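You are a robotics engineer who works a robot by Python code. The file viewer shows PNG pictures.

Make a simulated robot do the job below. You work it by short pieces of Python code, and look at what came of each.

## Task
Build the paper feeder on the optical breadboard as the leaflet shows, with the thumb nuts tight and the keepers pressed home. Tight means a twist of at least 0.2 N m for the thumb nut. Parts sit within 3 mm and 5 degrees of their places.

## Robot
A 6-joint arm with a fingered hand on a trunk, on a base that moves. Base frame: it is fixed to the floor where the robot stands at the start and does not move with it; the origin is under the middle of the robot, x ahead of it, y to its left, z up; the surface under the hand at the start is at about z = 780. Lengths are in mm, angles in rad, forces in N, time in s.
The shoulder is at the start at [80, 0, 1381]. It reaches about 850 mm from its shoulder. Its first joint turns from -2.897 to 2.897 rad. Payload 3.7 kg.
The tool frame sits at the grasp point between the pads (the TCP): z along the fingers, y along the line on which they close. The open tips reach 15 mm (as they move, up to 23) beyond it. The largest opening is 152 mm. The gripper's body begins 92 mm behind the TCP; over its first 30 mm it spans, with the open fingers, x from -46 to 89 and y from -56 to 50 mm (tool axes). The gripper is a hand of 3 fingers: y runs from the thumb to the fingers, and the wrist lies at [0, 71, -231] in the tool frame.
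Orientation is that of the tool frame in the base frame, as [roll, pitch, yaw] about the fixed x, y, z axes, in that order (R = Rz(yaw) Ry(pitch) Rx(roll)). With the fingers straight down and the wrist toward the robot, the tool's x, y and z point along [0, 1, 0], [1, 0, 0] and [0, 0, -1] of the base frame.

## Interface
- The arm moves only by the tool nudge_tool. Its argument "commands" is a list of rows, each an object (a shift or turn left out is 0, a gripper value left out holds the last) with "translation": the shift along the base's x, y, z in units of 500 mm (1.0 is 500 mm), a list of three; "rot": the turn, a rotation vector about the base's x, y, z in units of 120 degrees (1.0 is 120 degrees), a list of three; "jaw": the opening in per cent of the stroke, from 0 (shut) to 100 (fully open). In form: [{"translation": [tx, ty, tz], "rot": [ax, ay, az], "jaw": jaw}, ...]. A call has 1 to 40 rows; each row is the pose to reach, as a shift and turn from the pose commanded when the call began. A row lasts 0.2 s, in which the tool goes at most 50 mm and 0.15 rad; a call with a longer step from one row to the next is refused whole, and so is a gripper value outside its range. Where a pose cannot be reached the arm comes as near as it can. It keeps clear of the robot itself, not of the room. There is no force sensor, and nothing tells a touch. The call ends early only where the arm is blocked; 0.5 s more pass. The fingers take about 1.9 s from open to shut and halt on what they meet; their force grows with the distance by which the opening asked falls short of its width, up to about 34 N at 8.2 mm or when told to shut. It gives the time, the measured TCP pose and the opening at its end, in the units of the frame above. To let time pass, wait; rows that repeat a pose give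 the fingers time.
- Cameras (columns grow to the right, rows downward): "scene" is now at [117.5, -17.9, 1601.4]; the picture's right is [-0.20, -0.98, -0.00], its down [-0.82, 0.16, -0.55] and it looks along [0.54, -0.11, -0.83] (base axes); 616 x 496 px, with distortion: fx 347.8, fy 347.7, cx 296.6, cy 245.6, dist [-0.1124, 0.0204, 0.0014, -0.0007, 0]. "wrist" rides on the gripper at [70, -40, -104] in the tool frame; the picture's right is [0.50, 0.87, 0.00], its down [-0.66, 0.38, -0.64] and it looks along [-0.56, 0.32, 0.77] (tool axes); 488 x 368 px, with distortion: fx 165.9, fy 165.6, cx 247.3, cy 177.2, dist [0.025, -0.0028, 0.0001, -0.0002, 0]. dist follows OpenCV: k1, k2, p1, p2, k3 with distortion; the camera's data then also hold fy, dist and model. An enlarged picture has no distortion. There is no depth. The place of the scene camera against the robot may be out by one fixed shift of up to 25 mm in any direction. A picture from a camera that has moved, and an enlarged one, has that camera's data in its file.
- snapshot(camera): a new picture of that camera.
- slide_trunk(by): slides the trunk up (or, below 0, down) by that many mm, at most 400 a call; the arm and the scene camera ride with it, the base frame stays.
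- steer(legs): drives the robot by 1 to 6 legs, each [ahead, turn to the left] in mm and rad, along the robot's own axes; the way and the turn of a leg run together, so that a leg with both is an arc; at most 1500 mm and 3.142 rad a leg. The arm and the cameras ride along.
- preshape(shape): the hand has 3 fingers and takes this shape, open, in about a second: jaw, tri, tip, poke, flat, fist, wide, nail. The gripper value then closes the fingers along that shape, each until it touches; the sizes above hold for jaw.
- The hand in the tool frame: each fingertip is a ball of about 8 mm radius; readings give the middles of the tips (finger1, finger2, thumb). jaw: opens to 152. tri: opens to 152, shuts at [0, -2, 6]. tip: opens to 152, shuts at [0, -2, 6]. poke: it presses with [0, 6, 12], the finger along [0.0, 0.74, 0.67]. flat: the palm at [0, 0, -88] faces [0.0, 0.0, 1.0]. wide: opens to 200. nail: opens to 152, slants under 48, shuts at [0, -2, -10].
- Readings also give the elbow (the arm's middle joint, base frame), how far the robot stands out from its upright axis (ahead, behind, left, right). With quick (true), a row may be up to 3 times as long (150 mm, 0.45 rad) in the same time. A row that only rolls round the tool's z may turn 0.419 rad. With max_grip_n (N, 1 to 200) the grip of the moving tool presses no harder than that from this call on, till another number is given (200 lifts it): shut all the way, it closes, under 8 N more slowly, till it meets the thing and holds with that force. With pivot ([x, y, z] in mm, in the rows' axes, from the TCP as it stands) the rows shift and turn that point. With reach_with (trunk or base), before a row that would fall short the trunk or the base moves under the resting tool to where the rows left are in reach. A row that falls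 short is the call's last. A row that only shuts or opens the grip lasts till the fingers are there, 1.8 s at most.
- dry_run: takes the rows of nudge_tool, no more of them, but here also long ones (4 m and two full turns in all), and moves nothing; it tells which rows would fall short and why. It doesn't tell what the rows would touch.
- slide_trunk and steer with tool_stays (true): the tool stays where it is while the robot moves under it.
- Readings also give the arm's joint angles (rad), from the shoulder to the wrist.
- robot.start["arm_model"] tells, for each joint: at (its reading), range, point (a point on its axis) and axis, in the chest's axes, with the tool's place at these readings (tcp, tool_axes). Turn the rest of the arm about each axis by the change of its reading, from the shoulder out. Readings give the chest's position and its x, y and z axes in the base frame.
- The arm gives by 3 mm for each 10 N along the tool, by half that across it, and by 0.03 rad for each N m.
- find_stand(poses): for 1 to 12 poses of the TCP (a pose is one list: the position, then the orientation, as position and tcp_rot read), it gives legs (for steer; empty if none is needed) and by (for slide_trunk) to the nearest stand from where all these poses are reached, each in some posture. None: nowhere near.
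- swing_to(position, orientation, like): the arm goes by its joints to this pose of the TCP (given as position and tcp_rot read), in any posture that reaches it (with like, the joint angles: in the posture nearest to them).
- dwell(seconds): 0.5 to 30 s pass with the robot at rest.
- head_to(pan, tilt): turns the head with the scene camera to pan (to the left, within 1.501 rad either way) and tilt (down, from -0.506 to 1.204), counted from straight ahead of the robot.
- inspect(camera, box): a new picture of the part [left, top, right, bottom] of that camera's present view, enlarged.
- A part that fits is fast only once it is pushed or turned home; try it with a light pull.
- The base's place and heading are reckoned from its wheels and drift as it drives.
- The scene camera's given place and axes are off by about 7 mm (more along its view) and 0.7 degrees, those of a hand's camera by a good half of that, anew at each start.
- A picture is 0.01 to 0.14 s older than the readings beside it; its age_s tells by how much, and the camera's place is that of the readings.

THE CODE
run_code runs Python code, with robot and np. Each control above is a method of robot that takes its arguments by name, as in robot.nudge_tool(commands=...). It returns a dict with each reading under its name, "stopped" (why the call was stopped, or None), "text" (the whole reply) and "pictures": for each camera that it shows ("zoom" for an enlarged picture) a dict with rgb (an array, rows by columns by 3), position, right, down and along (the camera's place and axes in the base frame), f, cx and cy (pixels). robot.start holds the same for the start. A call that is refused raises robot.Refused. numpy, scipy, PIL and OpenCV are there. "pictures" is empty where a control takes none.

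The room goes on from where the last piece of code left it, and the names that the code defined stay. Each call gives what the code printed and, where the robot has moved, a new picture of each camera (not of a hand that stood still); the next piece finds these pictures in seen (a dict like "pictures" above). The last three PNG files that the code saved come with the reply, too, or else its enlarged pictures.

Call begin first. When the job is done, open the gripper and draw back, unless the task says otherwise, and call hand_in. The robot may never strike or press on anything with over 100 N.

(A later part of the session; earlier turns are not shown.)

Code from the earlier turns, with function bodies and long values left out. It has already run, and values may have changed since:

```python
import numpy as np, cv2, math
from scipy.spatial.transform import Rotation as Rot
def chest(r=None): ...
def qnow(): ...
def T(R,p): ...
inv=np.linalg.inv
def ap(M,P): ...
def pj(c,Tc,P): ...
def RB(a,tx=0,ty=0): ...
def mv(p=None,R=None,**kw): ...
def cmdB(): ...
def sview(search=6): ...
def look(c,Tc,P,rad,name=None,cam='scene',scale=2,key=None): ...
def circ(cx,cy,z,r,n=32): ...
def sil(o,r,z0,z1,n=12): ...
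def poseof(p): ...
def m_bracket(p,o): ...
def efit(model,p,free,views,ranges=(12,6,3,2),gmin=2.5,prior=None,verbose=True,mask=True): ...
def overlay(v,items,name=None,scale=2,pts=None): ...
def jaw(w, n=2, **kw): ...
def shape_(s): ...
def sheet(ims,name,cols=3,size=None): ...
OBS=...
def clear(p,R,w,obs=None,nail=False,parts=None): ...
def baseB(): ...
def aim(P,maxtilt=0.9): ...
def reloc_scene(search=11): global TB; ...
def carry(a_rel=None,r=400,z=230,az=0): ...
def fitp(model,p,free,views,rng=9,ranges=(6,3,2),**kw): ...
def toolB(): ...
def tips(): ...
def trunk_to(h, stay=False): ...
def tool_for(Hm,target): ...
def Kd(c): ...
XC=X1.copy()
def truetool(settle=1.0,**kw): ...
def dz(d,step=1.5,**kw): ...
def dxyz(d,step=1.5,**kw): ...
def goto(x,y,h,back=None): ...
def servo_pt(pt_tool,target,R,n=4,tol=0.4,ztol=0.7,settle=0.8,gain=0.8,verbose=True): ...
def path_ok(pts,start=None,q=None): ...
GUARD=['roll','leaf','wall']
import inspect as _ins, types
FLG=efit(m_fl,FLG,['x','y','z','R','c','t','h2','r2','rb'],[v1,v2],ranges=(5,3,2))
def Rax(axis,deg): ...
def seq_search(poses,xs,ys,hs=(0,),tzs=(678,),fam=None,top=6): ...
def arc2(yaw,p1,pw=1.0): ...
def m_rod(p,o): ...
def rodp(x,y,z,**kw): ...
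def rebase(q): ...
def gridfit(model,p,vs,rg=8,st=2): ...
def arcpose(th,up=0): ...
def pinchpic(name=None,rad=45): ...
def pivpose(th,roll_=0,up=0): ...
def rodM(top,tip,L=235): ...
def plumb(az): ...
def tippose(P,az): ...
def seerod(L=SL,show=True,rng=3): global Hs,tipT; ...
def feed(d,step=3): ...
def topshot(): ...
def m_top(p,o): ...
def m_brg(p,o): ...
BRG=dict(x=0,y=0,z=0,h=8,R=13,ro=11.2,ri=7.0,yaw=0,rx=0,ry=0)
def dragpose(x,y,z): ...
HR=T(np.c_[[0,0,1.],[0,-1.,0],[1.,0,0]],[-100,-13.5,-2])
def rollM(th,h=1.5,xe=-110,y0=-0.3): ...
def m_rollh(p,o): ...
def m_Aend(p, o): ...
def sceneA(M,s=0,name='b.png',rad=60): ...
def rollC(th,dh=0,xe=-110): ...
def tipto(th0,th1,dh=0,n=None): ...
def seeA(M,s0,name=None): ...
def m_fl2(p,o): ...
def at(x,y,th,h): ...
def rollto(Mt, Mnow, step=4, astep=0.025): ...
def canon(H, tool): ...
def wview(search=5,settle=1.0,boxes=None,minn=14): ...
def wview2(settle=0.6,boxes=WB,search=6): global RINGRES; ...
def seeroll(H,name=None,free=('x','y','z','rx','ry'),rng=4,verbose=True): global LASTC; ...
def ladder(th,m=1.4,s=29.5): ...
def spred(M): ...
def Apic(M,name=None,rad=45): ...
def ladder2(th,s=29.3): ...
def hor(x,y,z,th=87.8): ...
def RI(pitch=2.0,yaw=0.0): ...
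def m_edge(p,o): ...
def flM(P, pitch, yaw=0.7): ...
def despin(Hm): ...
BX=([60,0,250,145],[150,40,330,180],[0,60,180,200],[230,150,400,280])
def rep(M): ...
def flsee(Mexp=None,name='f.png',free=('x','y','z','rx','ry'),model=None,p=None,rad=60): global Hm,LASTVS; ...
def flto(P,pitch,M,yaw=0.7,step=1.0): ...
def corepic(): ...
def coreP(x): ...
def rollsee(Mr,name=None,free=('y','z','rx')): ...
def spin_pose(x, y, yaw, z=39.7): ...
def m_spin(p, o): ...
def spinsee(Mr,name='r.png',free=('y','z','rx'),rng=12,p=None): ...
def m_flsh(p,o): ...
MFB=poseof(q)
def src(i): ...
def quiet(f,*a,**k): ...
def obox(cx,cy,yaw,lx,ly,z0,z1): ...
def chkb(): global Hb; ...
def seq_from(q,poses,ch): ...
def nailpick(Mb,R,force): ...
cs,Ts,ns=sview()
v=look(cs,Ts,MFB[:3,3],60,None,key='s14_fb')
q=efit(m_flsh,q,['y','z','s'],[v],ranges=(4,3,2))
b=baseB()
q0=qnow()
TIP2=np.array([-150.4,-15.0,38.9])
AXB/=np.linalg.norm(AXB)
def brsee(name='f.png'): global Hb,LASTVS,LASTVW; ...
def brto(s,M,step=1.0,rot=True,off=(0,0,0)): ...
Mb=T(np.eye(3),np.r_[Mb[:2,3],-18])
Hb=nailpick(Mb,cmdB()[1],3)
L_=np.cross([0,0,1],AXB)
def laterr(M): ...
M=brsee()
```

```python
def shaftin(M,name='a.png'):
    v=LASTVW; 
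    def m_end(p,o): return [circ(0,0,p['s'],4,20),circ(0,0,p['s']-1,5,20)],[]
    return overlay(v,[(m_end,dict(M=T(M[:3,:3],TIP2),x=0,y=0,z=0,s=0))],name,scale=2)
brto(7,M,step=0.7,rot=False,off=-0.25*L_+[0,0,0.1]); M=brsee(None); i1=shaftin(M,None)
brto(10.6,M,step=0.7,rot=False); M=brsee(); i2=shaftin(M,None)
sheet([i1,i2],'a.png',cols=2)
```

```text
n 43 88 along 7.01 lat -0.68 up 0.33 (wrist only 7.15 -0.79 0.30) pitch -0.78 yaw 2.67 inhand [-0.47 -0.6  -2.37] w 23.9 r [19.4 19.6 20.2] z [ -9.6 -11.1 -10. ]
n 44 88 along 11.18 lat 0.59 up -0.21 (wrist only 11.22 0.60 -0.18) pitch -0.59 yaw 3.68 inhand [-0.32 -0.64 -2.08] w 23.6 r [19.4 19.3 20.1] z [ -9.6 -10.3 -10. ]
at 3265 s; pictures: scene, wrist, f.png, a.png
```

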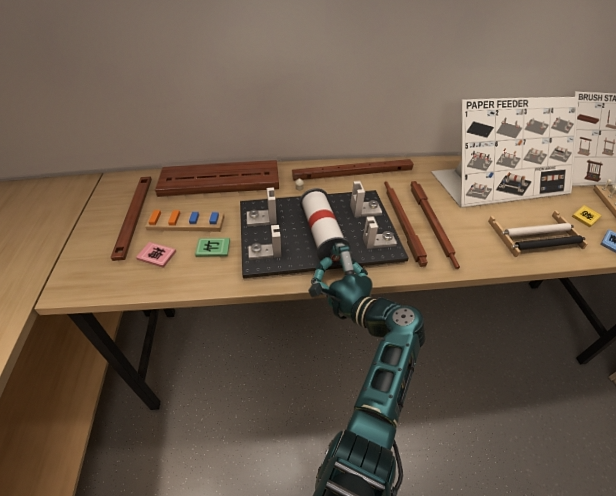

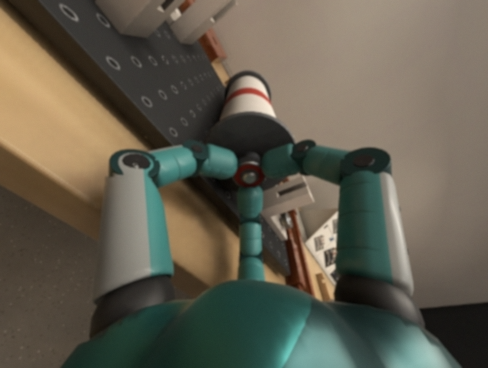

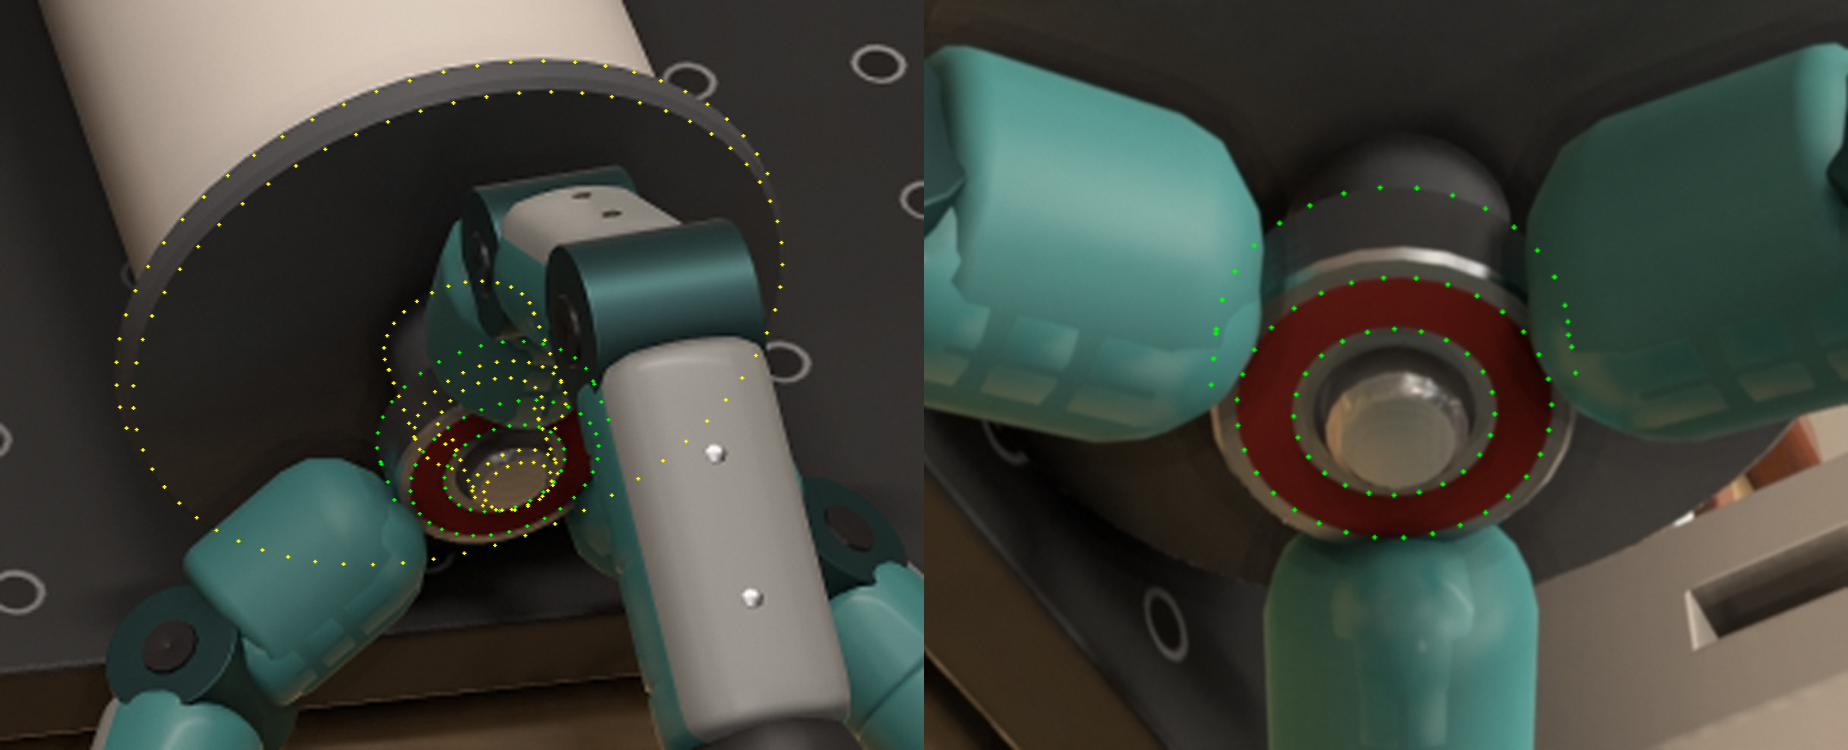

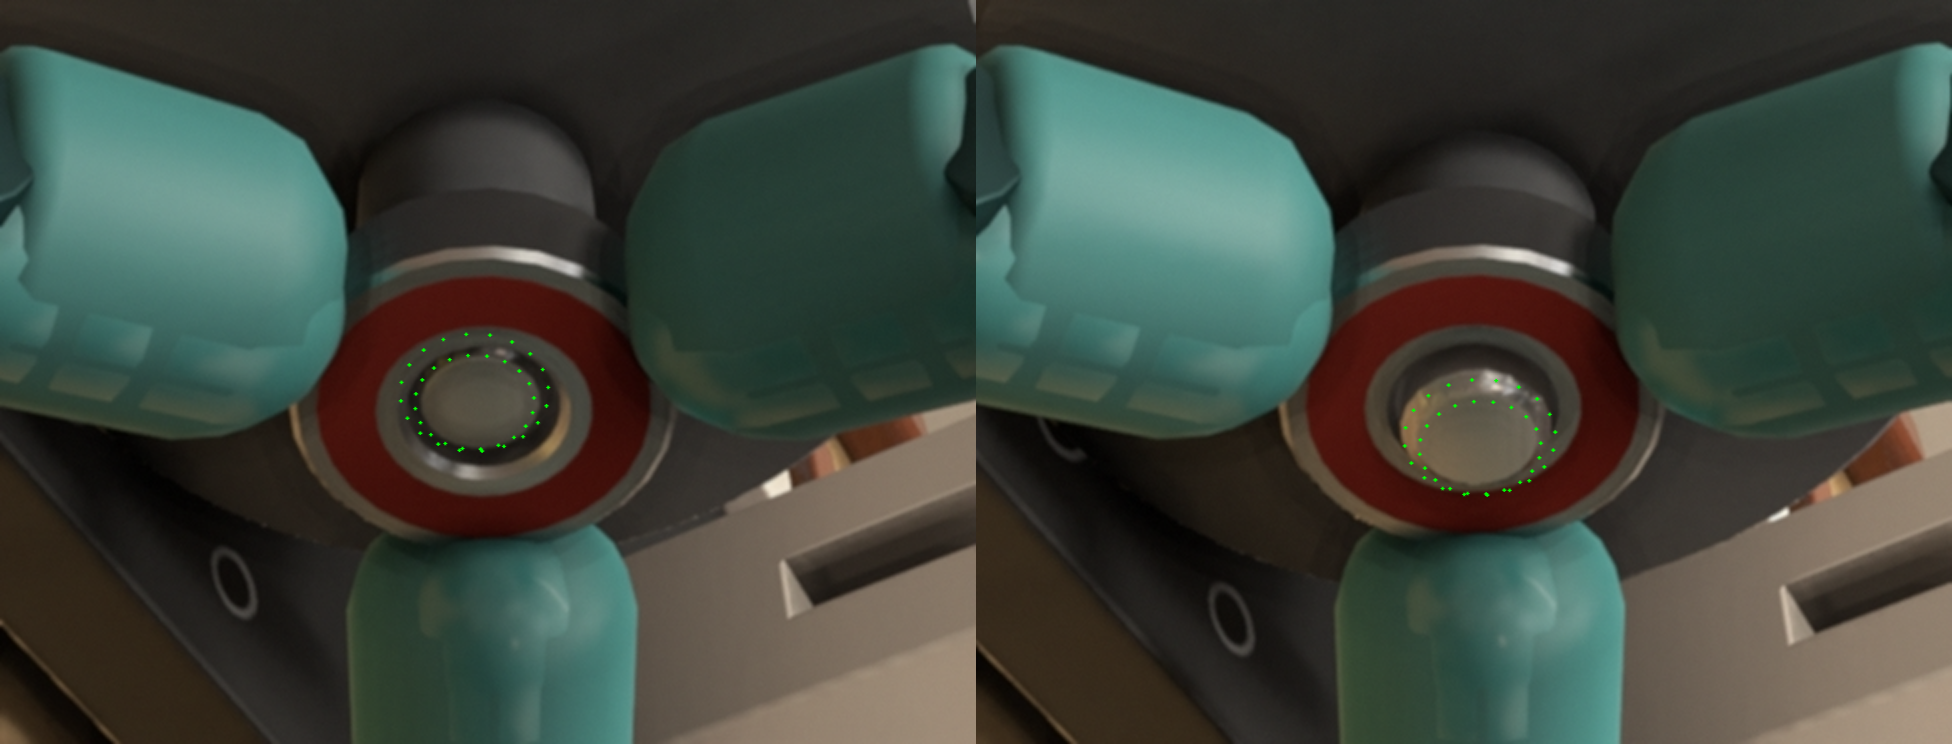

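```python
jaw(30); jaw(40,n=3); print(tips())
dxyz(-AXB*28,step=4)
def m_end2(p,o):
    # flange frame; bearing at gap g from the hub, shaft standing s out of the hub
    t=5;R=40; zb=13+p['g']; s=13+p['s']
    E=[circ(0,0,0,39,64),circ(0,0,-4,40,64),circ(0,0,0.05,9.05,28),circ(0,0,zb+8,11.1,32),circ(0,0,zb+8,7.1,24),circ(0,0,zb+.5,13,32),circ(0,0,s-1,5,16)]+sil(o,13,zb+.6,zb+7.4,3)
    return E,[('c',38.9,-5,-0.02),('c',39.9,-3.98,-1),('c',8.9,0,12.98),('c',12.9,zb+.55,zb+7.95),('c',4.9,0,s-1.02),('c',3.9,0,s-0.02),('c',33,-180,-5)]
cs,Ts,ns=sview(); v=look(cs,Ts,ap(MFB,[0,0,8]),55,None)
c,Tc,n=wview2(boxes=BX); vw=look(c,Tc,ap(MFB,[0,0,8]),50,None,'wrist'); print(n,ns)
q=dict(M=MFB,x=0,y=0,z=0,yaw=0,rx=0,ry=0,s=10.5,g=0)
q=fitp(m_end2,q,['x','y','z','rx','ry','s','g'],[v,vw],rng=3); MFB=poseof(q); rep(MFB)
sheet([overlay(v,[(m_end2,q)],scale=1.5),overlay(vw,[(m_end2,q)],scale=1.5)],'f.png',cols=2)
```

```text
w 38.9 r [28.6 27.5 27.7] z [-10.  -10.3  -9.4]
44 88
fit n [145, 142] med 0.36 x=0.43(0.05) y=0.08(0.04) z=-0.81(0.06) rx=0.42(0.10) ry=0.21(0.10) s=10.46(0.13) g=0.48(0.06)
hub end [-100.72  -11.52   38.82] pitch 0.26 yaw 3.78
at 3270 s; pictures: scene, wrist, f.png
```

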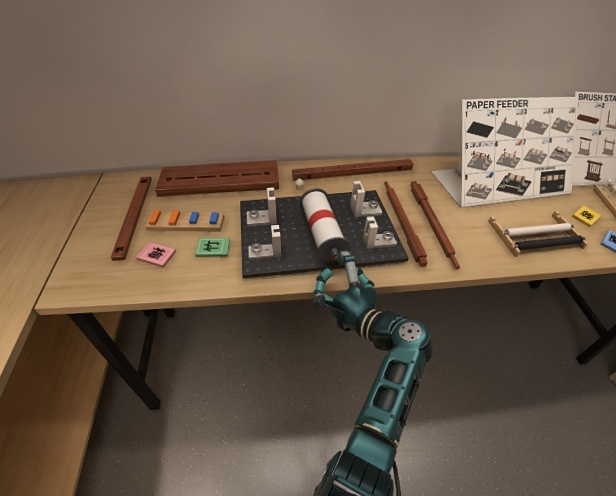

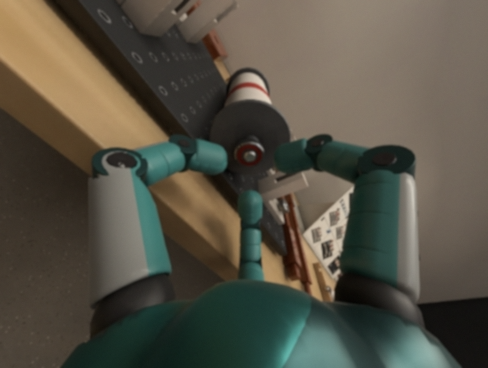

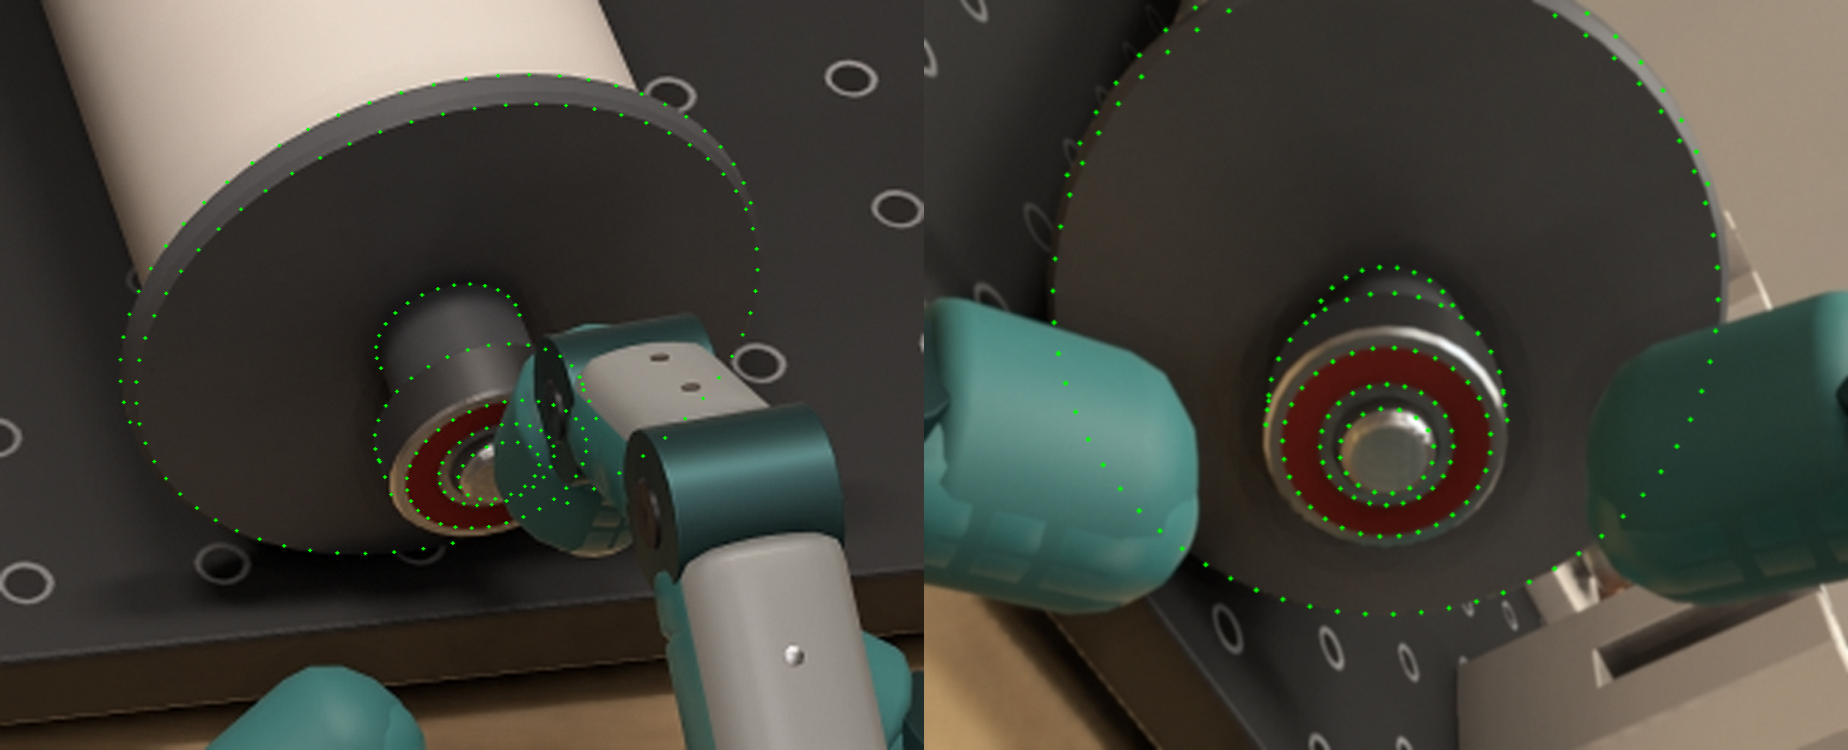

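```python
MS=MFB@T(np.diag([1,-1,-1.]),[0,0,-5]); OBS['roll']=('c',MS,40,-30,210); CS=ap(MS,[0,0,90]); print(CS)
GUARD[:]=['leaf','wall','table','board','NL_up','NR_up','roll']
mv([-225,-18,62],step=12,gmin=None)
mv([-250,60,190],RI(0,0),step=25)
shape_('jaw'); jaw(60,n=3,max_grip_n=15)
def gp(c,a): return np.array(c,float)-RB(a)@np.array([0,-15.5,-4]),RB(a)
sq=[gp(CS+[0,0,100],-86),gp(CS,-86),gp([CS[0],CS[1],135],-86),gp([10,0,135],-133),gp([50,0,135],-180),gp([50,0,57],-180),gp([50,0,150],-180)]
o=seq_search(sq,(-340,-400,-460,-520),(60,120,180,240,290),tzs=(500,560,620,678),fam=-1,top=8)
sq2=[gp(CS+[0,0,100],94),gp(CS,94),gp([CS[0],CS[1],135],94),gp([10,0,135],137),gp([50,0,135],180),gp([50,0,57],180),gp([50,0,150],180)]
o=seq_search(sq2,(-340,-400,-460,-520),(-60,-120,-180,-240,-290),tzs=(500,560,620,678),fam=1,top=5)
```

```text
[-30.876  -6.904  39.135]
(np.float64(0.029), -520, 60, 0, 678, array([ 0.35,  0.45,  0.  ,  1.18,  0.66, -1.88,  1.28]), array([ 0.15,  0.33,  0.  ,  1.41,  0.11, -1.05,  2.97]))
(np.float64(0.02), -460, 60, 0, 678, array([ 0.41,  0.26,  0.  ,  1.47,  0.68, -2.  ,  1.3 ]), array([ 0.17,  0.15,  0.  ,  1.67,  0.12, -1.13,  2.96]))
(np.float64(0.045), -460, -60, 0, 678, array([-0.38,  0.21,  0.  ,  1.54, -0.71, -1.91, -1.45]), array([-0.17,  0.15,  0.  ,  1.67, -0.12, -1.13, -2.96]))
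(np.float64(0.045), -460, -120, 0, 678, array([-0.53,  0.29,  0.  ,  1.42, -0.68, -1.97, -1.31]), array([-0.34,  0.2 ,  0.  ,  1.61, -0.23, -1.14, -2.78]))
(np.float64(0.027), -520, -60, 0, 678, array([-0.33,  0.39,  0.  ,  1.27, -0.69, -1.81, -1.43]), array([-0.15,  0.33,  0.  ,  1.41, -0.11, -1.05, -2.97]))
(np.float64(0.022), -400, -60, 0, 678, array([-0.46,  0.05,  0.  ,  1.75, -0.71, -2.  , -1.43]), array([-0.21, -0.02,  0.  ,  1.87, -0.14, -1.17, -2.93]))
(np.float64(0.021), -460, -180, 0, 678, array([-0.65,  0.4 ,  0.  ,  1.25, -0.63, -2.  , -1.16]), array([-0.48,  0.27,  0.  ,  1.5 , -0.33, -1.15, -2.62]))
at 3277 s; pictures: scene, wrist
```

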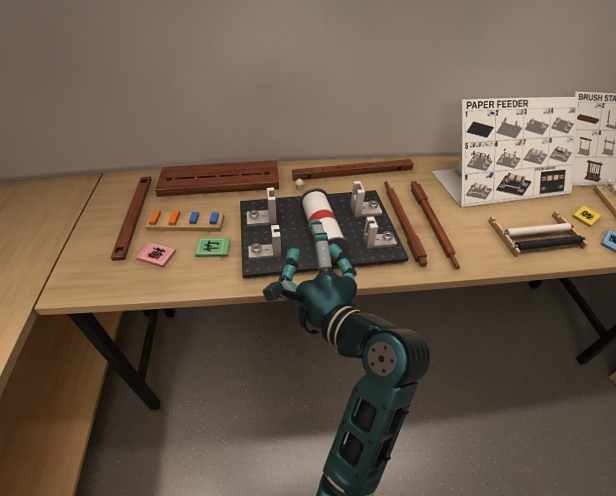

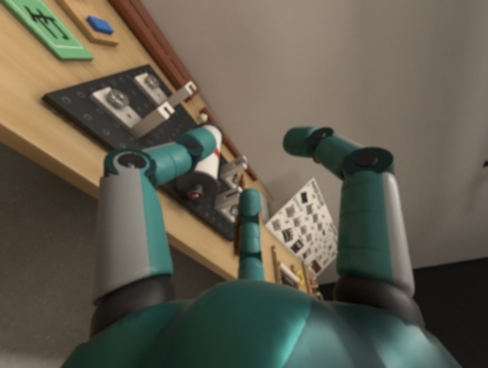

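```python
def gp(c,a,ph=0):
    R=RB(a)@Rax([1,0,0],ph); return np.array(c,float)-R@np.array([0,-15.5,-4]),R
best=[]
for p1 in (-10,0,10):
    for p2 in (-20,0,20):
        sq=[gp(CS+[0,0,75],-86,p1),gp(CS,-86,p1),gp([CS[0],CS[1],112],-86,p1),gp([-10,0,115],-133,(p1+p2)/2),gp([10,0,118],-180,p2),gp([50,0,118],-180,p2),gp([50,0,57],-180,p2),gp([50,0,140],-180,p2)]
        o=quiet(seq_search,sq,(-400,-460,-520),(20,80,140,200),tzs=(620,678),fam=-1)
        print(p1,p2,o[0] if o else None)
```

```text
-10 -20 (np.float64(0.091), -460, 140, 0, 678, array([ 0.5 ,  0.31,  0.  ,  1.35,  0.47, -1.92,  1.11]), array([ 0.32,  0.47,  0.  ,  1.21,  0.11, -1.35,  2.82]))
-10 0 (np.float64(0.113), -460, 80, 0, 678, array([ 0.36,  0.23,  0.  ,  1.47,  0.5 , -1.89,  1.25]), array([ 0.23,  0.16,  0.  ,  1.62,  0.16, -1.1 ,  2.89]))
-10 20 (np.float64(0.214), -520, 80, 0, 678, array([ 0.31,  0.42,  0.  ,  1.18,  0.49, -1.78,  1.25]), array([ 0.24,  0.13,  0.  ,  1.5 ,  0.36, -0.62,  2.73]))
0 -20 (np.float64(0.048), -460, 80, 0, 678, array([ 0.45,  0.29,  0.  ,  1.33,  0.64, -1.94,  1.19]), array([ 0.19,  0.42,  0.  ,  1.3 ,  0.06, -1.37,  2.95]))
0 0 (np.float64(0.072), -460, 80, 0, 678, array([ 0.45,  0.29,  0.  ,  1.33,  0.64, -1.94,  1.19]), array([ 0.23,  0.16,  0.  ,  1.62,  0.16, -1.1 ,  2.89]))
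0 20 (np.float64(0.072), -460, 80, 0, 678, array([ 0.45,  0.29,  0.  ,  1.33,  0.64, -1.94,  1.19]), array([ 0.29, -0.05,  0.  ,  1.7 ,  0.41, -0.67,  2.67]))
10 -20 (np.float64(0.036), -460, 80, 0, 678, array([ 0.53,  0.37,  0.  ,  1.14,  0.76, -1.98,  1.11]), array([ 0.19,  0.42,  0.  ,  1.3 ,  0.06, -1.37,  2.95]))
10 0 (np.float64(0.036), -460, 80, 0, 678, array([ 0.53,  0.37,  0.  ,  1.14,  0.76, -1.98,  1.11]), array([ 0.23,  0.16,  0.  ,  1.62,  0.16, -1.1 ,  2.89]))
10 20 (np.float64(0.036), -460, 80, 0, 678, array([ 0.53,  0.37,  0.  ,  1.14,  0.76, -1.98,  1.11]), array([ 0.29, -0.05,  0.  ,  1.7 ,  0.41, -0.67,  2.67]))
at 3277 s; pictures: none, as the robot has not moved
```

```python
trunk_to(560)
mid=([-260,170,200],RI(0,10)); cp=carry(-135,500,180,az=10); print(path_ok([mid,cp]))
mv(*mid,step=25); mv(*cp,step=25,astep=0.1)
mv(*carry(-135,450,170,az=20),step=25,astep=0.1)
trunk_to(678); print(cmdB()[0])
mv(*carry(-135,450,200,az=20),step=25,astep=0.1)
goto(-500,85,0)
reloc_scene(); print(cmdB()[0],qnow())
cs,Ts,ns=sview(); print(ns)
vS=look(cs,Ts,[10,0,40],170,'a.png',key='s15_all')
```

```text
True
[-372.965  278.963  292.459]
legs [[0.0, -0.22], [308.66, 0.0], [0.0, 0.22]] gap 375
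reloc scene 80 0.005 [-1.452  1.118  0.73   0.     0.     0.001]
base [-495.695   84.082    0.271]
[-68.918 212.565 199.759] [-0.188  0.115  0.     1.925  0.557 -1.58   2.332]
80
at 3299 s; pictures: scene, wrist, loc.png, a.png
```

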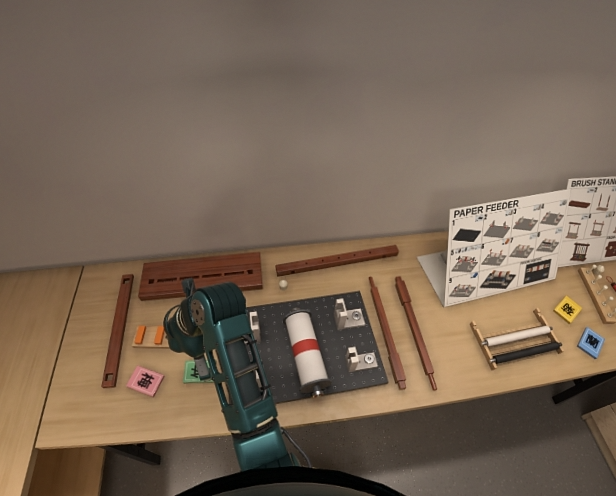

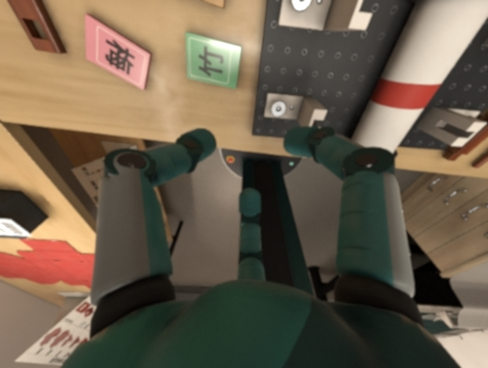

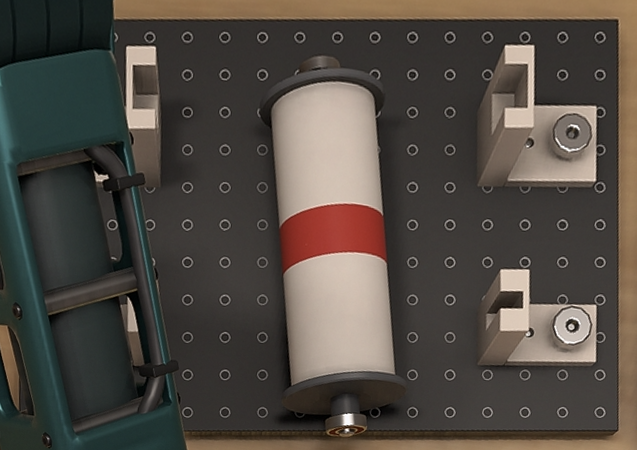

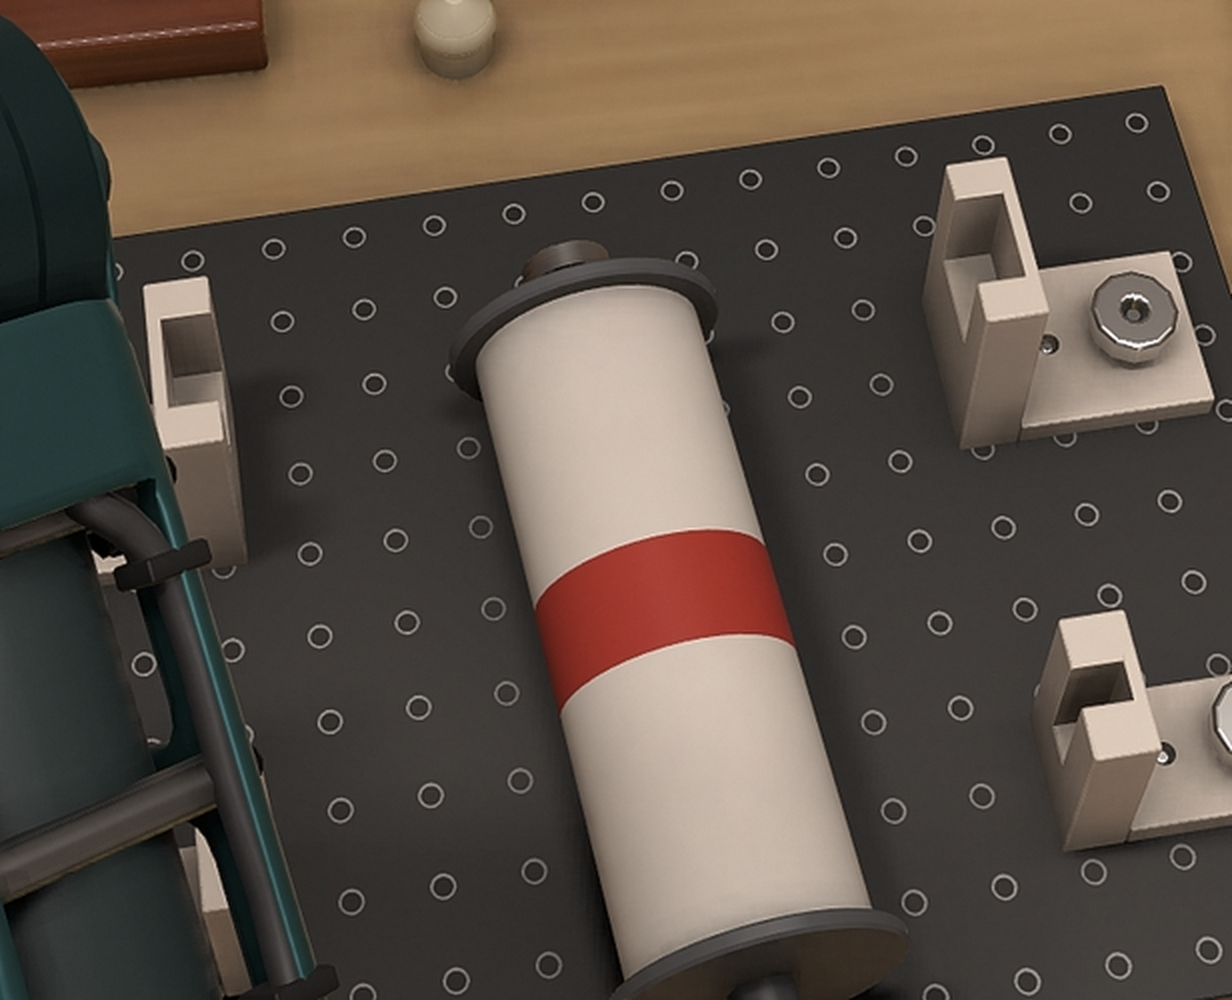

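```python
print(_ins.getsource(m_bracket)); 
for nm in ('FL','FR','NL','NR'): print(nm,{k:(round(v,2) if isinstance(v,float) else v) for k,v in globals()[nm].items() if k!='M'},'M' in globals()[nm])
GUARD[:]=['leaf','wall','NL_up','NR_up','FL_up','FR_up','roll']
BV={k:[] for k in ('FL','FR','NL','NR')}; BP=dict(FL=(50,114,65),FR=(50,-114,65),NL=(-75,114,55),NR=(-75,-114,55))
def grab(keys,c,Tc,cam='wrist',rad=45):
    for k in keys:
        u=pj(c,Tc,np.array(BP[k],float))[0]; H_,W_=c['rgb'].shape[:2]
        if 15<u[0]<W_-15 and 10<u[1]<H_-10: BV[k].append(look(c,Tc,BP[k],rad,None,cam))
grab(['FR','NR','FL'],cs,Ts,'scene')
mv([60,100,150],RB(-140),jaw=100*110/152,step=25)
c,Tc,n=wview(); print(n); grab(['FL','NL'],c,Tc); vA0=look(c,Tc,ap(MS,[0,0,200]),40,None,'wrist')
mv([100,0,135],RB(-130),step=25)
c,Tc,n=wview(); print(n); grab(['FL','FR'],c,Tc); vA1=look(c,Tc,ap(MS,[0,0,200]),45,'a.png','wrist')
mv([60,-90,140],RB(-130),step=25)
c,Tc,n=wview(); print(n); grab(['FR','NR'],c,Tc)
cs,Ts,ns=sview(); print(ns); grab(['FL','NL'],cs,Ts,'scene')
sheet([v['rgb'] for k in BV for v in BV[k]],'b.png',cols=3); print({k:len(v) for k,v in BV.items()})
```

```text
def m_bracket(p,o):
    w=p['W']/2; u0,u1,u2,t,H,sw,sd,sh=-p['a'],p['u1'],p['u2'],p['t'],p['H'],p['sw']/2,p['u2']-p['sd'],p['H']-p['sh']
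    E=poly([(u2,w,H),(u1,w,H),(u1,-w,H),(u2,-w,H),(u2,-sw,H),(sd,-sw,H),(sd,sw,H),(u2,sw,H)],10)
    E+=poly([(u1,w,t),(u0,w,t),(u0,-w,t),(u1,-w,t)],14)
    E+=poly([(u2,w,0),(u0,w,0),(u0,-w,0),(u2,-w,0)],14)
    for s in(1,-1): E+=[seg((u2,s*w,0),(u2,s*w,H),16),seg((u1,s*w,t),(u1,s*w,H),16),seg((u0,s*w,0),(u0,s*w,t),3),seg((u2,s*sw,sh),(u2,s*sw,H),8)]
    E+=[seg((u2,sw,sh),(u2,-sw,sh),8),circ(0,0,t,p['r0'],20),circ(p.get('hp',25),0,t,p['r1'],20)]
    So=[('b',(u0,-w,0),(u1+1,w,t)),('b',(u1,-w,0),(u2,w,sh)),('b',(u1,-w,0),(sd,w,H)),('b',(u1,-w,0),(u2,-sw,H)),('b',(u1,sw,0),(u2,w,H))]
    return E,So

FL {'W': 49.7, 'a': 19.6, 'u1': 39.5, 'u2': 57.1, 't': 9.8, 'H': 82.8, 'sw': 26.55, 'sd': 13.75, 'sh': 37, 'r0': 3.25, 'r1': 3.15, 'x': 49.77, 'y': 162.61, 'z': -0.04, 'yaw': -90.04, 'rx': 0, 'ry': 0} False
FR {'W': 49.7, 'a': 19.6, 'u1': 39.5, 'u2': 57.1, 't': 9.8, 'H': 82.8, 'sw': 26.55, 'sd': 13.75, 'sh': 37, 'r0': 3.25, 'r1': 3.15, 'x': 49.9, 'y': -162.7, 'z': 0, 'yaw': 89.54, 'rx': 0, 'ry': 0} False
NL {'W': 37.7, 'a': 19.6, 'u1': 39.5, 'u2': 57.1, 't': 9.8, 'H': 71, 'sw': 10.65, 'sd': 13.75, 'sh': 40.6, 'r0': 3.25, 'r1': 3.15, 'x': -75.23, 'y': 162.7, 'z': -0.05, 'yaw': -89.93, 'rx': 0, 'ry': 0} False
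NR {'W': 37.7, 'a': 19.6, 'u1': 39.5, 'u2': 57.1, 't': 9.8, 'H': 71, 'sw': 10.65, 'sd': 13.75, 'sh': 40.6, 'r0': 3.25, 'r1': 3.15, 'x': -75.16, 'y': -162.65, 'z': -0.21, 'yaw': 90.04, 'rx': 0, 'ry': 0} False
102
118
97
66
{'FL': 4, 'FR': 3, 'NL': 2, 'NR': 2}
at 3307 s; pictures: scene, wrist, a.png, b.png
```

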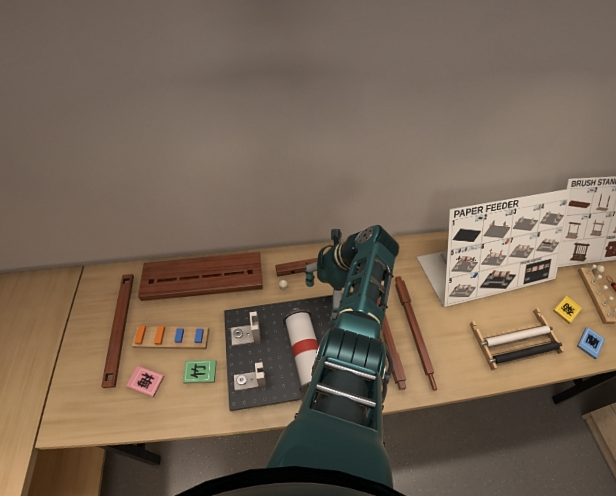

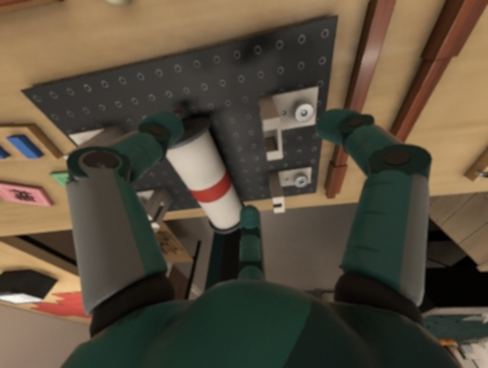

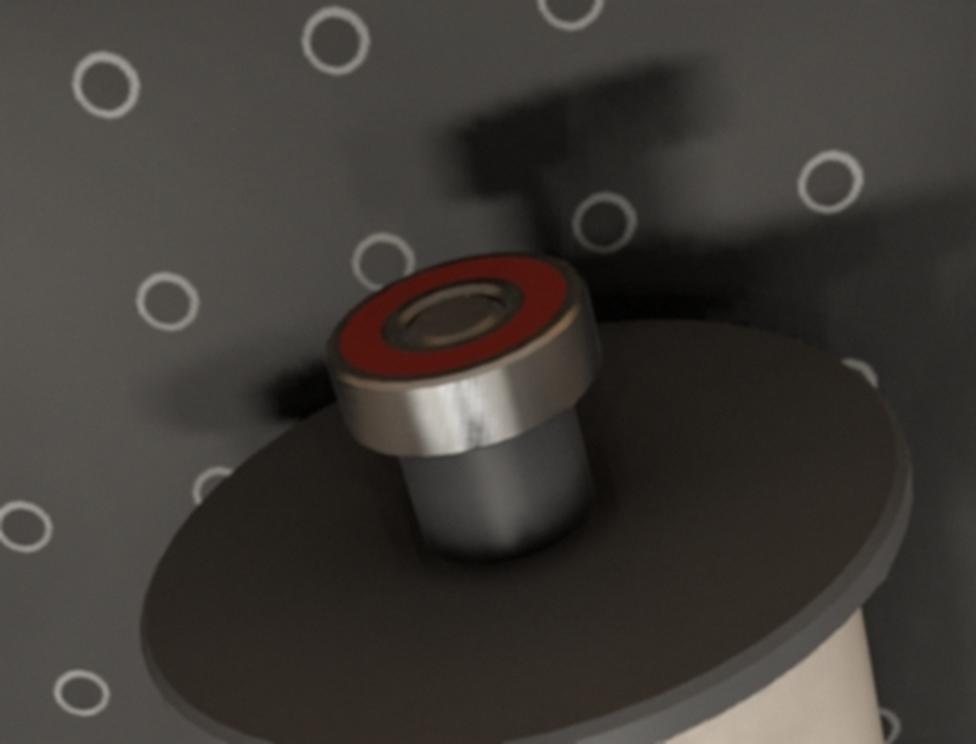

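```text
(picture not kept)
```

```python
SL={}
for nm in ('FL','FR','NL','NR'):
    p0=globals()[nm]; vs_=BV[nm] if nm!='FR' else [BV[nm][0],BV[nm][2]]
    q=efit(m_bracket,p0,['x','y','yaw','H','sw','sd','sh'],vs_,ranges=(4,3,2))
    Mq=poseof(q); SL[nm]=dict(q=q,back=ap(Mq,[q['u2']-q['sd'],0,q['H']]),front=ap(Mq,[q['u2'],0,q['H']]),ctr=ap(Mq,[(q['u1']+q['u2'])/2,0,q['H']]))
    print(nm,'back',SL[nm]['back'].round(2),'front',SL[nm]['front'].round(2),'ctr',SL[nm]['ctr'].round(2))
MFA=MS@T(np.eye(3),[0,0,185])
q=dict(M=MFA,x=0,y=0,z=0,yaw=0,rx=0,ry=0,s=8.5,g=0)
q=fitp(m_end2,q,['x','y','z','rx','ry','s','g'],[vA1,vA0],rng=3); MFA=poseof(q); qA=q; print(MFA[:3,3],MFA[:3,2],'disc outer faces apart',np.linalg.norm(MFA[:3,3]-MFB[:3,3]))
sheet([overlay(vA1,[(m_end2,q)]),overlay(vA0,[(m_end2,q)])],'a.png',cols=2)
Ms_=spinsee(MS,free=('y','z','rx','gA','gB'),rng=0.01)
```

```text
fit n [143, 190, 124, 199] med 0.44 x=49.90(0.03) y=162.52(0.01) yaw=-90.34(0.03) H=82.75(0.03) sw=26.61(0.04) sd=13.95(0.03) sh=36.23(0.16)
FL back [ 49.65 119.37  82.71] front [ 49.57 105.42  82.71] ctr [ 49.62 114.22  82.71]
fit n [226, 174] med 0.45 x=49.85(0.03) y=-162.65(0.02) yaw=89.51(0.04) H=82.74(0.04) sw=26.60(0.04) sd=13.90(0.04) sh=36.84(0.23)
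FR back [  50.22 -119.45   82.74] front [  50.34 -105.55   82.74] ctr [  50.26 -114.35   82.74]
fit n [192, 214] med 0.38 x=-75.39(0.03) y=162.51(0.01) yaw=-90.13(0.04) H=70.77(0.03) sw=10.38(0.06) sd=13.91(0.03) sh=42.92(0.52)
NL back [-75.49 119.32  70.73] front [-75.52 105.41  70.73] ctr [-75.5  114.21  70.73]
fit n [205, 183] med 0.45 x=-75.36(0.03) y=-162.58(0.02) yaw=89.38(0.04) H=70.92(0.04) sw=10.55(0.05) sd=13.91(0.05) sh=41.92(0.25)
NR back [ -74.89 -119.39   70.71] front [ -74.74 -105.48   70.71] ctr [ -74.84 -114.28   70.71]
fit n [116, 93] med 0.17 x=0.56(0.09) y=1.88(0.03) z=-0.36(0.04) rx=-0.51(0.04) ry=0.27(0.04) s=8.50(50.00) g=-0.05(0.04)
[63.433  1.218 39.005] [ 0.997  0.075 -0.   ] disc outer faces apart 189.64809443152475
spindle B end [-121.16  -12.88   38.74] yaw 4.40 A end [58.3   0.94 39.55] gA 0.02 gB -0.89
at 3307 s; pictures: a.png, r.png
```

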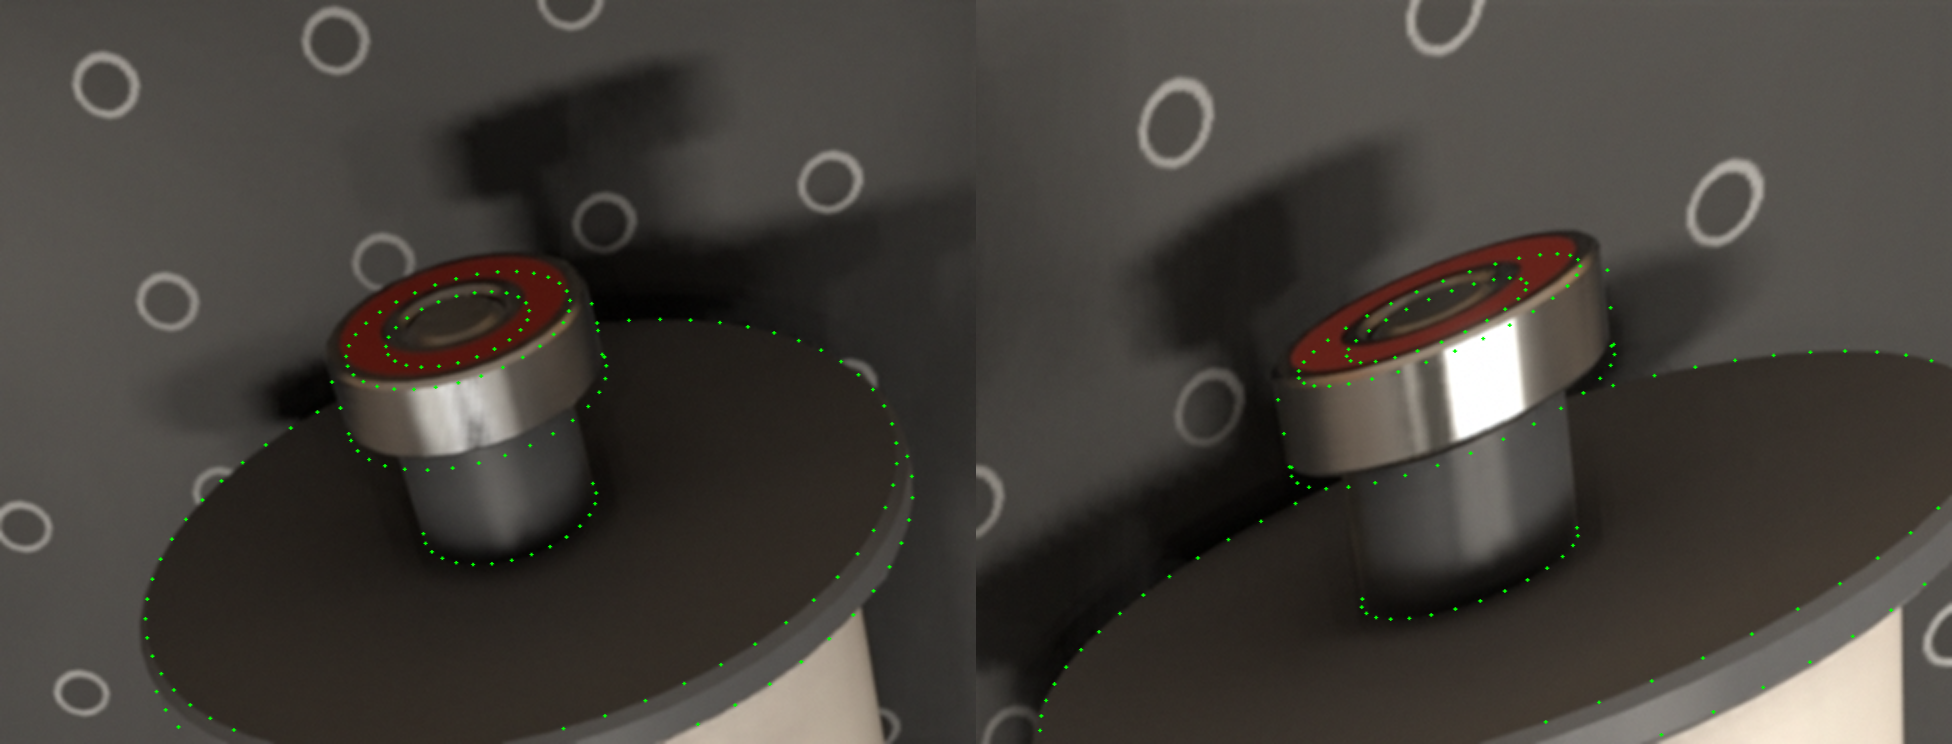

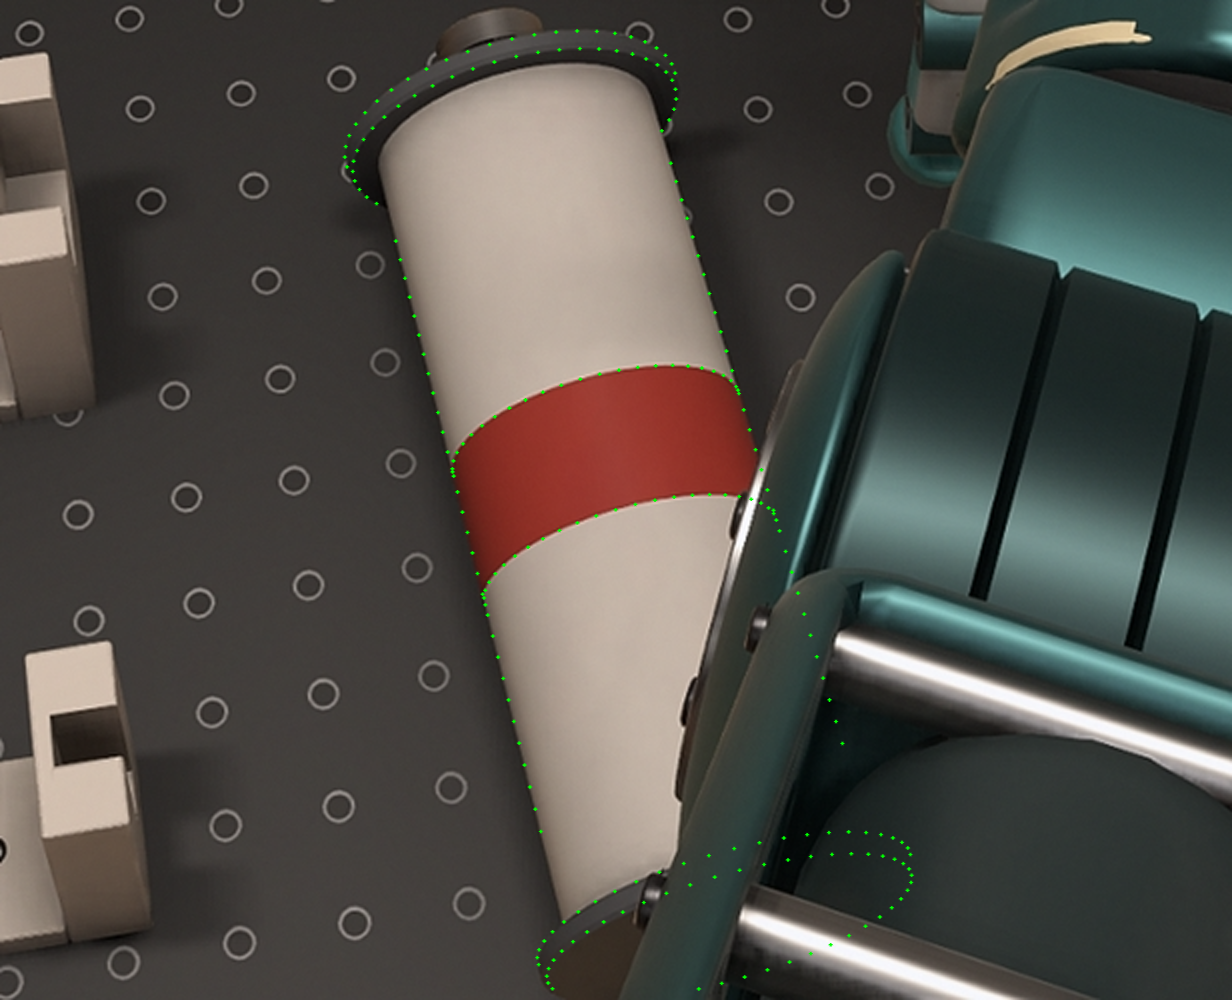

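```python
q=efit(m_end2,dict(qA,g=1.5,s=9.6),['x','y','z','rx','ry','g'],[vA1,vA0],ranges=(3,2)); MFA=poseof(q); qA=q
ax=MFA[:3,3]-MFB[:3,3]; ax/=np.linalg.norm(ax); CS=(MFA[:3,3]+MFB[:3,3])/2; YAWS=np.degrees(np.arctan2(ax[1],ax[0])); print(CS,YAWS)
MS=spin_pose(*(CS-ax*90)[:2],YAWS,CS[2]); OBS['roll']=('c',MS,40,-30,210)
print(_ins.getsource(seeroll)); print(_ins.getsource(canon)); print(HR)
A0=-90+YAWS
ob={k:OBS[k] for k in ('board','NL_up','NR_up','FL_up','FR_up','NL_ft','NR_ft')}
def gp(c,a,ph=0,off=(0,-13.5,-2)):
    R=RB(a)@Rax([1,0,0],ph); return np.array(c,float)-R@np.array(off,float),R
for w in (110,120,130): print(w,clear(*gp(CS,A0,-8),w,ob), clear(*gp([50,0,59],-180,12,(0,-17.5,-6)),w,ob))
sq=[cmdB(),gp(CS+[0,0,100],-110,-8),gp(CS+[0,0,75],A0,-8),gp(CS,A0,-8),gp([CS[0],CS[1],112],A0,-8),gp([-10,0,115],-133,2),gp([10,0,118],-180,12),gp([50,0,118],-180,12),gp([50,0,57],-180,12),gp([50,0,150],-180,12)]
print(seq_from(qnow(),sq,chest()))
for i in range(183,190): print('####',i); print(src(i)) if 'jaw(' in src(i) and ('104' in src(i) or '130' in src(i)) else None
```

```text
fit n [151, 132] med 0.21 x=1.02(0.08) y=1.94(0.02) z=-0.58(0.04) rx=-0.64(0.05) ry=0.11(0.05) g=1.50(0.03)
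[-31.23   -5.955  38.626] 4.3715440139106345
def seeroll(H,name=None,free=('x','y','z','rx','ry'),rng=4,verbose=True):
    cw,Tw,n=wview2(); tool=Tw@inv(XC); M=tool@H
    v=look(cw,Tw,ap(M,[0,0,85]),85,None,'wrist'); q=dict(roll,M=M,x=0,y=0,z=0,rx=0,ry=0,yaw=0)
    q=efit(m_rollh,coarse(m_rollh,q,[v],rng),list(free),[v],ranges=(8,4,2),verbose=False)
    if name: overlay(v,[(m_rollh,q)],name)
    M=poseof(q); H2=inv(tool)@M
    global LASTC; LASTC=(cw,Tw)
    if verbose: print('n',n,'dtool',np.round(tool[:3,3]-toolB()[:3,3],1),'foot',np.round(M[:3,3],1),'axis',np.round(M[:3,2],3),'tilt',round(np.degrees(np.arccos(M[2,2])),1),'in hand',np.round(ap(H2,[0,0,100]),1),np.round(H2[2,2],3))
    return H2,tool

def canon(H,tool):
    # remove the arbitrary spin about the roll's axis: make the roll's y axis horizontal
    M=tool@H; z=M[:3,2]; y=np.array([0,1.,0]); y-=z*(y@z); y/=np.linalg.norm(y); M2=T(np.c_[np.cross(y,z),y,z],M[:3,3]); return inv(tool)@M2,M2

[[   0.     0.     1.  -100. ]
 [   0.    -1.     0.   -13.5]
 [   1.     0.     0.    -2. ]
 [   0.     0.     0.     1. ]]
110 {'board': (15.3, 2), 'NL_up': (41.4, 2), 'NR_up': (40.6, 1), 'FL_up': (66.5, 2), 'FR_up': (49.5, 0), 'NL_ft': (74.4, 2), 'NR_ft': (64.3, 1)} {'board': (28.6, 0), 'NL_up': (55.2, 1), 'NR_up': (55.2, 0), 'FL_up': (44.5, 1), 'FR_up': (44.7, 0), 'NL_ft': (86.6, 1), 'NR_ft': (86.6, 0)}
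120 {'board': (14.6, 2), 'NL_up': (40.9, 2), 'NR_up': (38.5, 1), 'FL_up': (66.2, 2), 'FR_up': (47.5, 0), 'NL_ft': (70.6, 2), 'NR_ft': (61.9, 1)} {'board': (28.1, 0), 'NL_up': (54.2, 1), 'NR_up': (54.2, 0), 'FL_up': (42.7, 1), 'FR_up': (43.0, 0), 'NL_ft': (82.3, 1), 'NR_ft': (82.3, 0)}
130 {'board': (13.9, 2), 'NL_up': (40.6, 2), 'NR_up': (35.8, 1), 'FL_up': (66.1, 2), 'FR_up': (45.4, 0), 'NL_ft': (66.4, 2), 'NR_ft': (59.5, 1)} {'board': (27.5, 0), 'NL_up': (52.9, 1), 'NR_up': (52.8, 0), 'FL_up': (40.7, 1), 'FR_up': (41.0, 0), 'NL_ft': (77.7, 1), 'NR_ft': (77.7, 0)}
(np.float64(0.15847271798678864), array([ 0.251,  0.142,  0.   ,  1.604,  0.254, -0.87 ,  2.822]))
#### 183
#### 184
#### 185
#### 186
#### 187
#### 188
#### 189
at 3307 s; pictures: none, as the robot has not moved
```

```python
GUARD[:]=['leaf','wall','NL_up','NR_up','FL_up','FR_up','board']
mv(*gp(CS+[0,0,100],-110,-8),jaw=100*124/152,step=25)
mv(*gp(CS+[0,0,75],A0,-8),step=20)
mv(*gp(CS+[0,0,25],A0,-8),step=12)
tool,n=truetool(); print(n,tool[:3,3]-cmdB()[0],ap(inv(tool),CS))
pg,Rg=gp(CS,A0,-8)
dxyz(pg-tool[:3,3],step=6)
tool,e=servo_pt([0,-13.5,-2],CS,Rg,n=2,tol=0.7,ztol=1.0)
print(inv(tool)@MS)
```

```text
67 [ 1.176 -0.502 -0.334] [ -1.184 -17.451  22.394]
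 servo 47 [-0.39 -0.33  0.4 ] [-0.17  0.06  0.11]
[[ -0.001  -0.002   1.    -89.589]
 [ -0.136  -0.991  -0.002 -13.661]
 [  0.991  -0.136   0.001  -1.737]
 [  0.      0.      0.      1.   ]]
at 3314 s; pictures: scene, wrist, 6034_zoom.png, 6035_zoom.png, 6036_zoom.png
```

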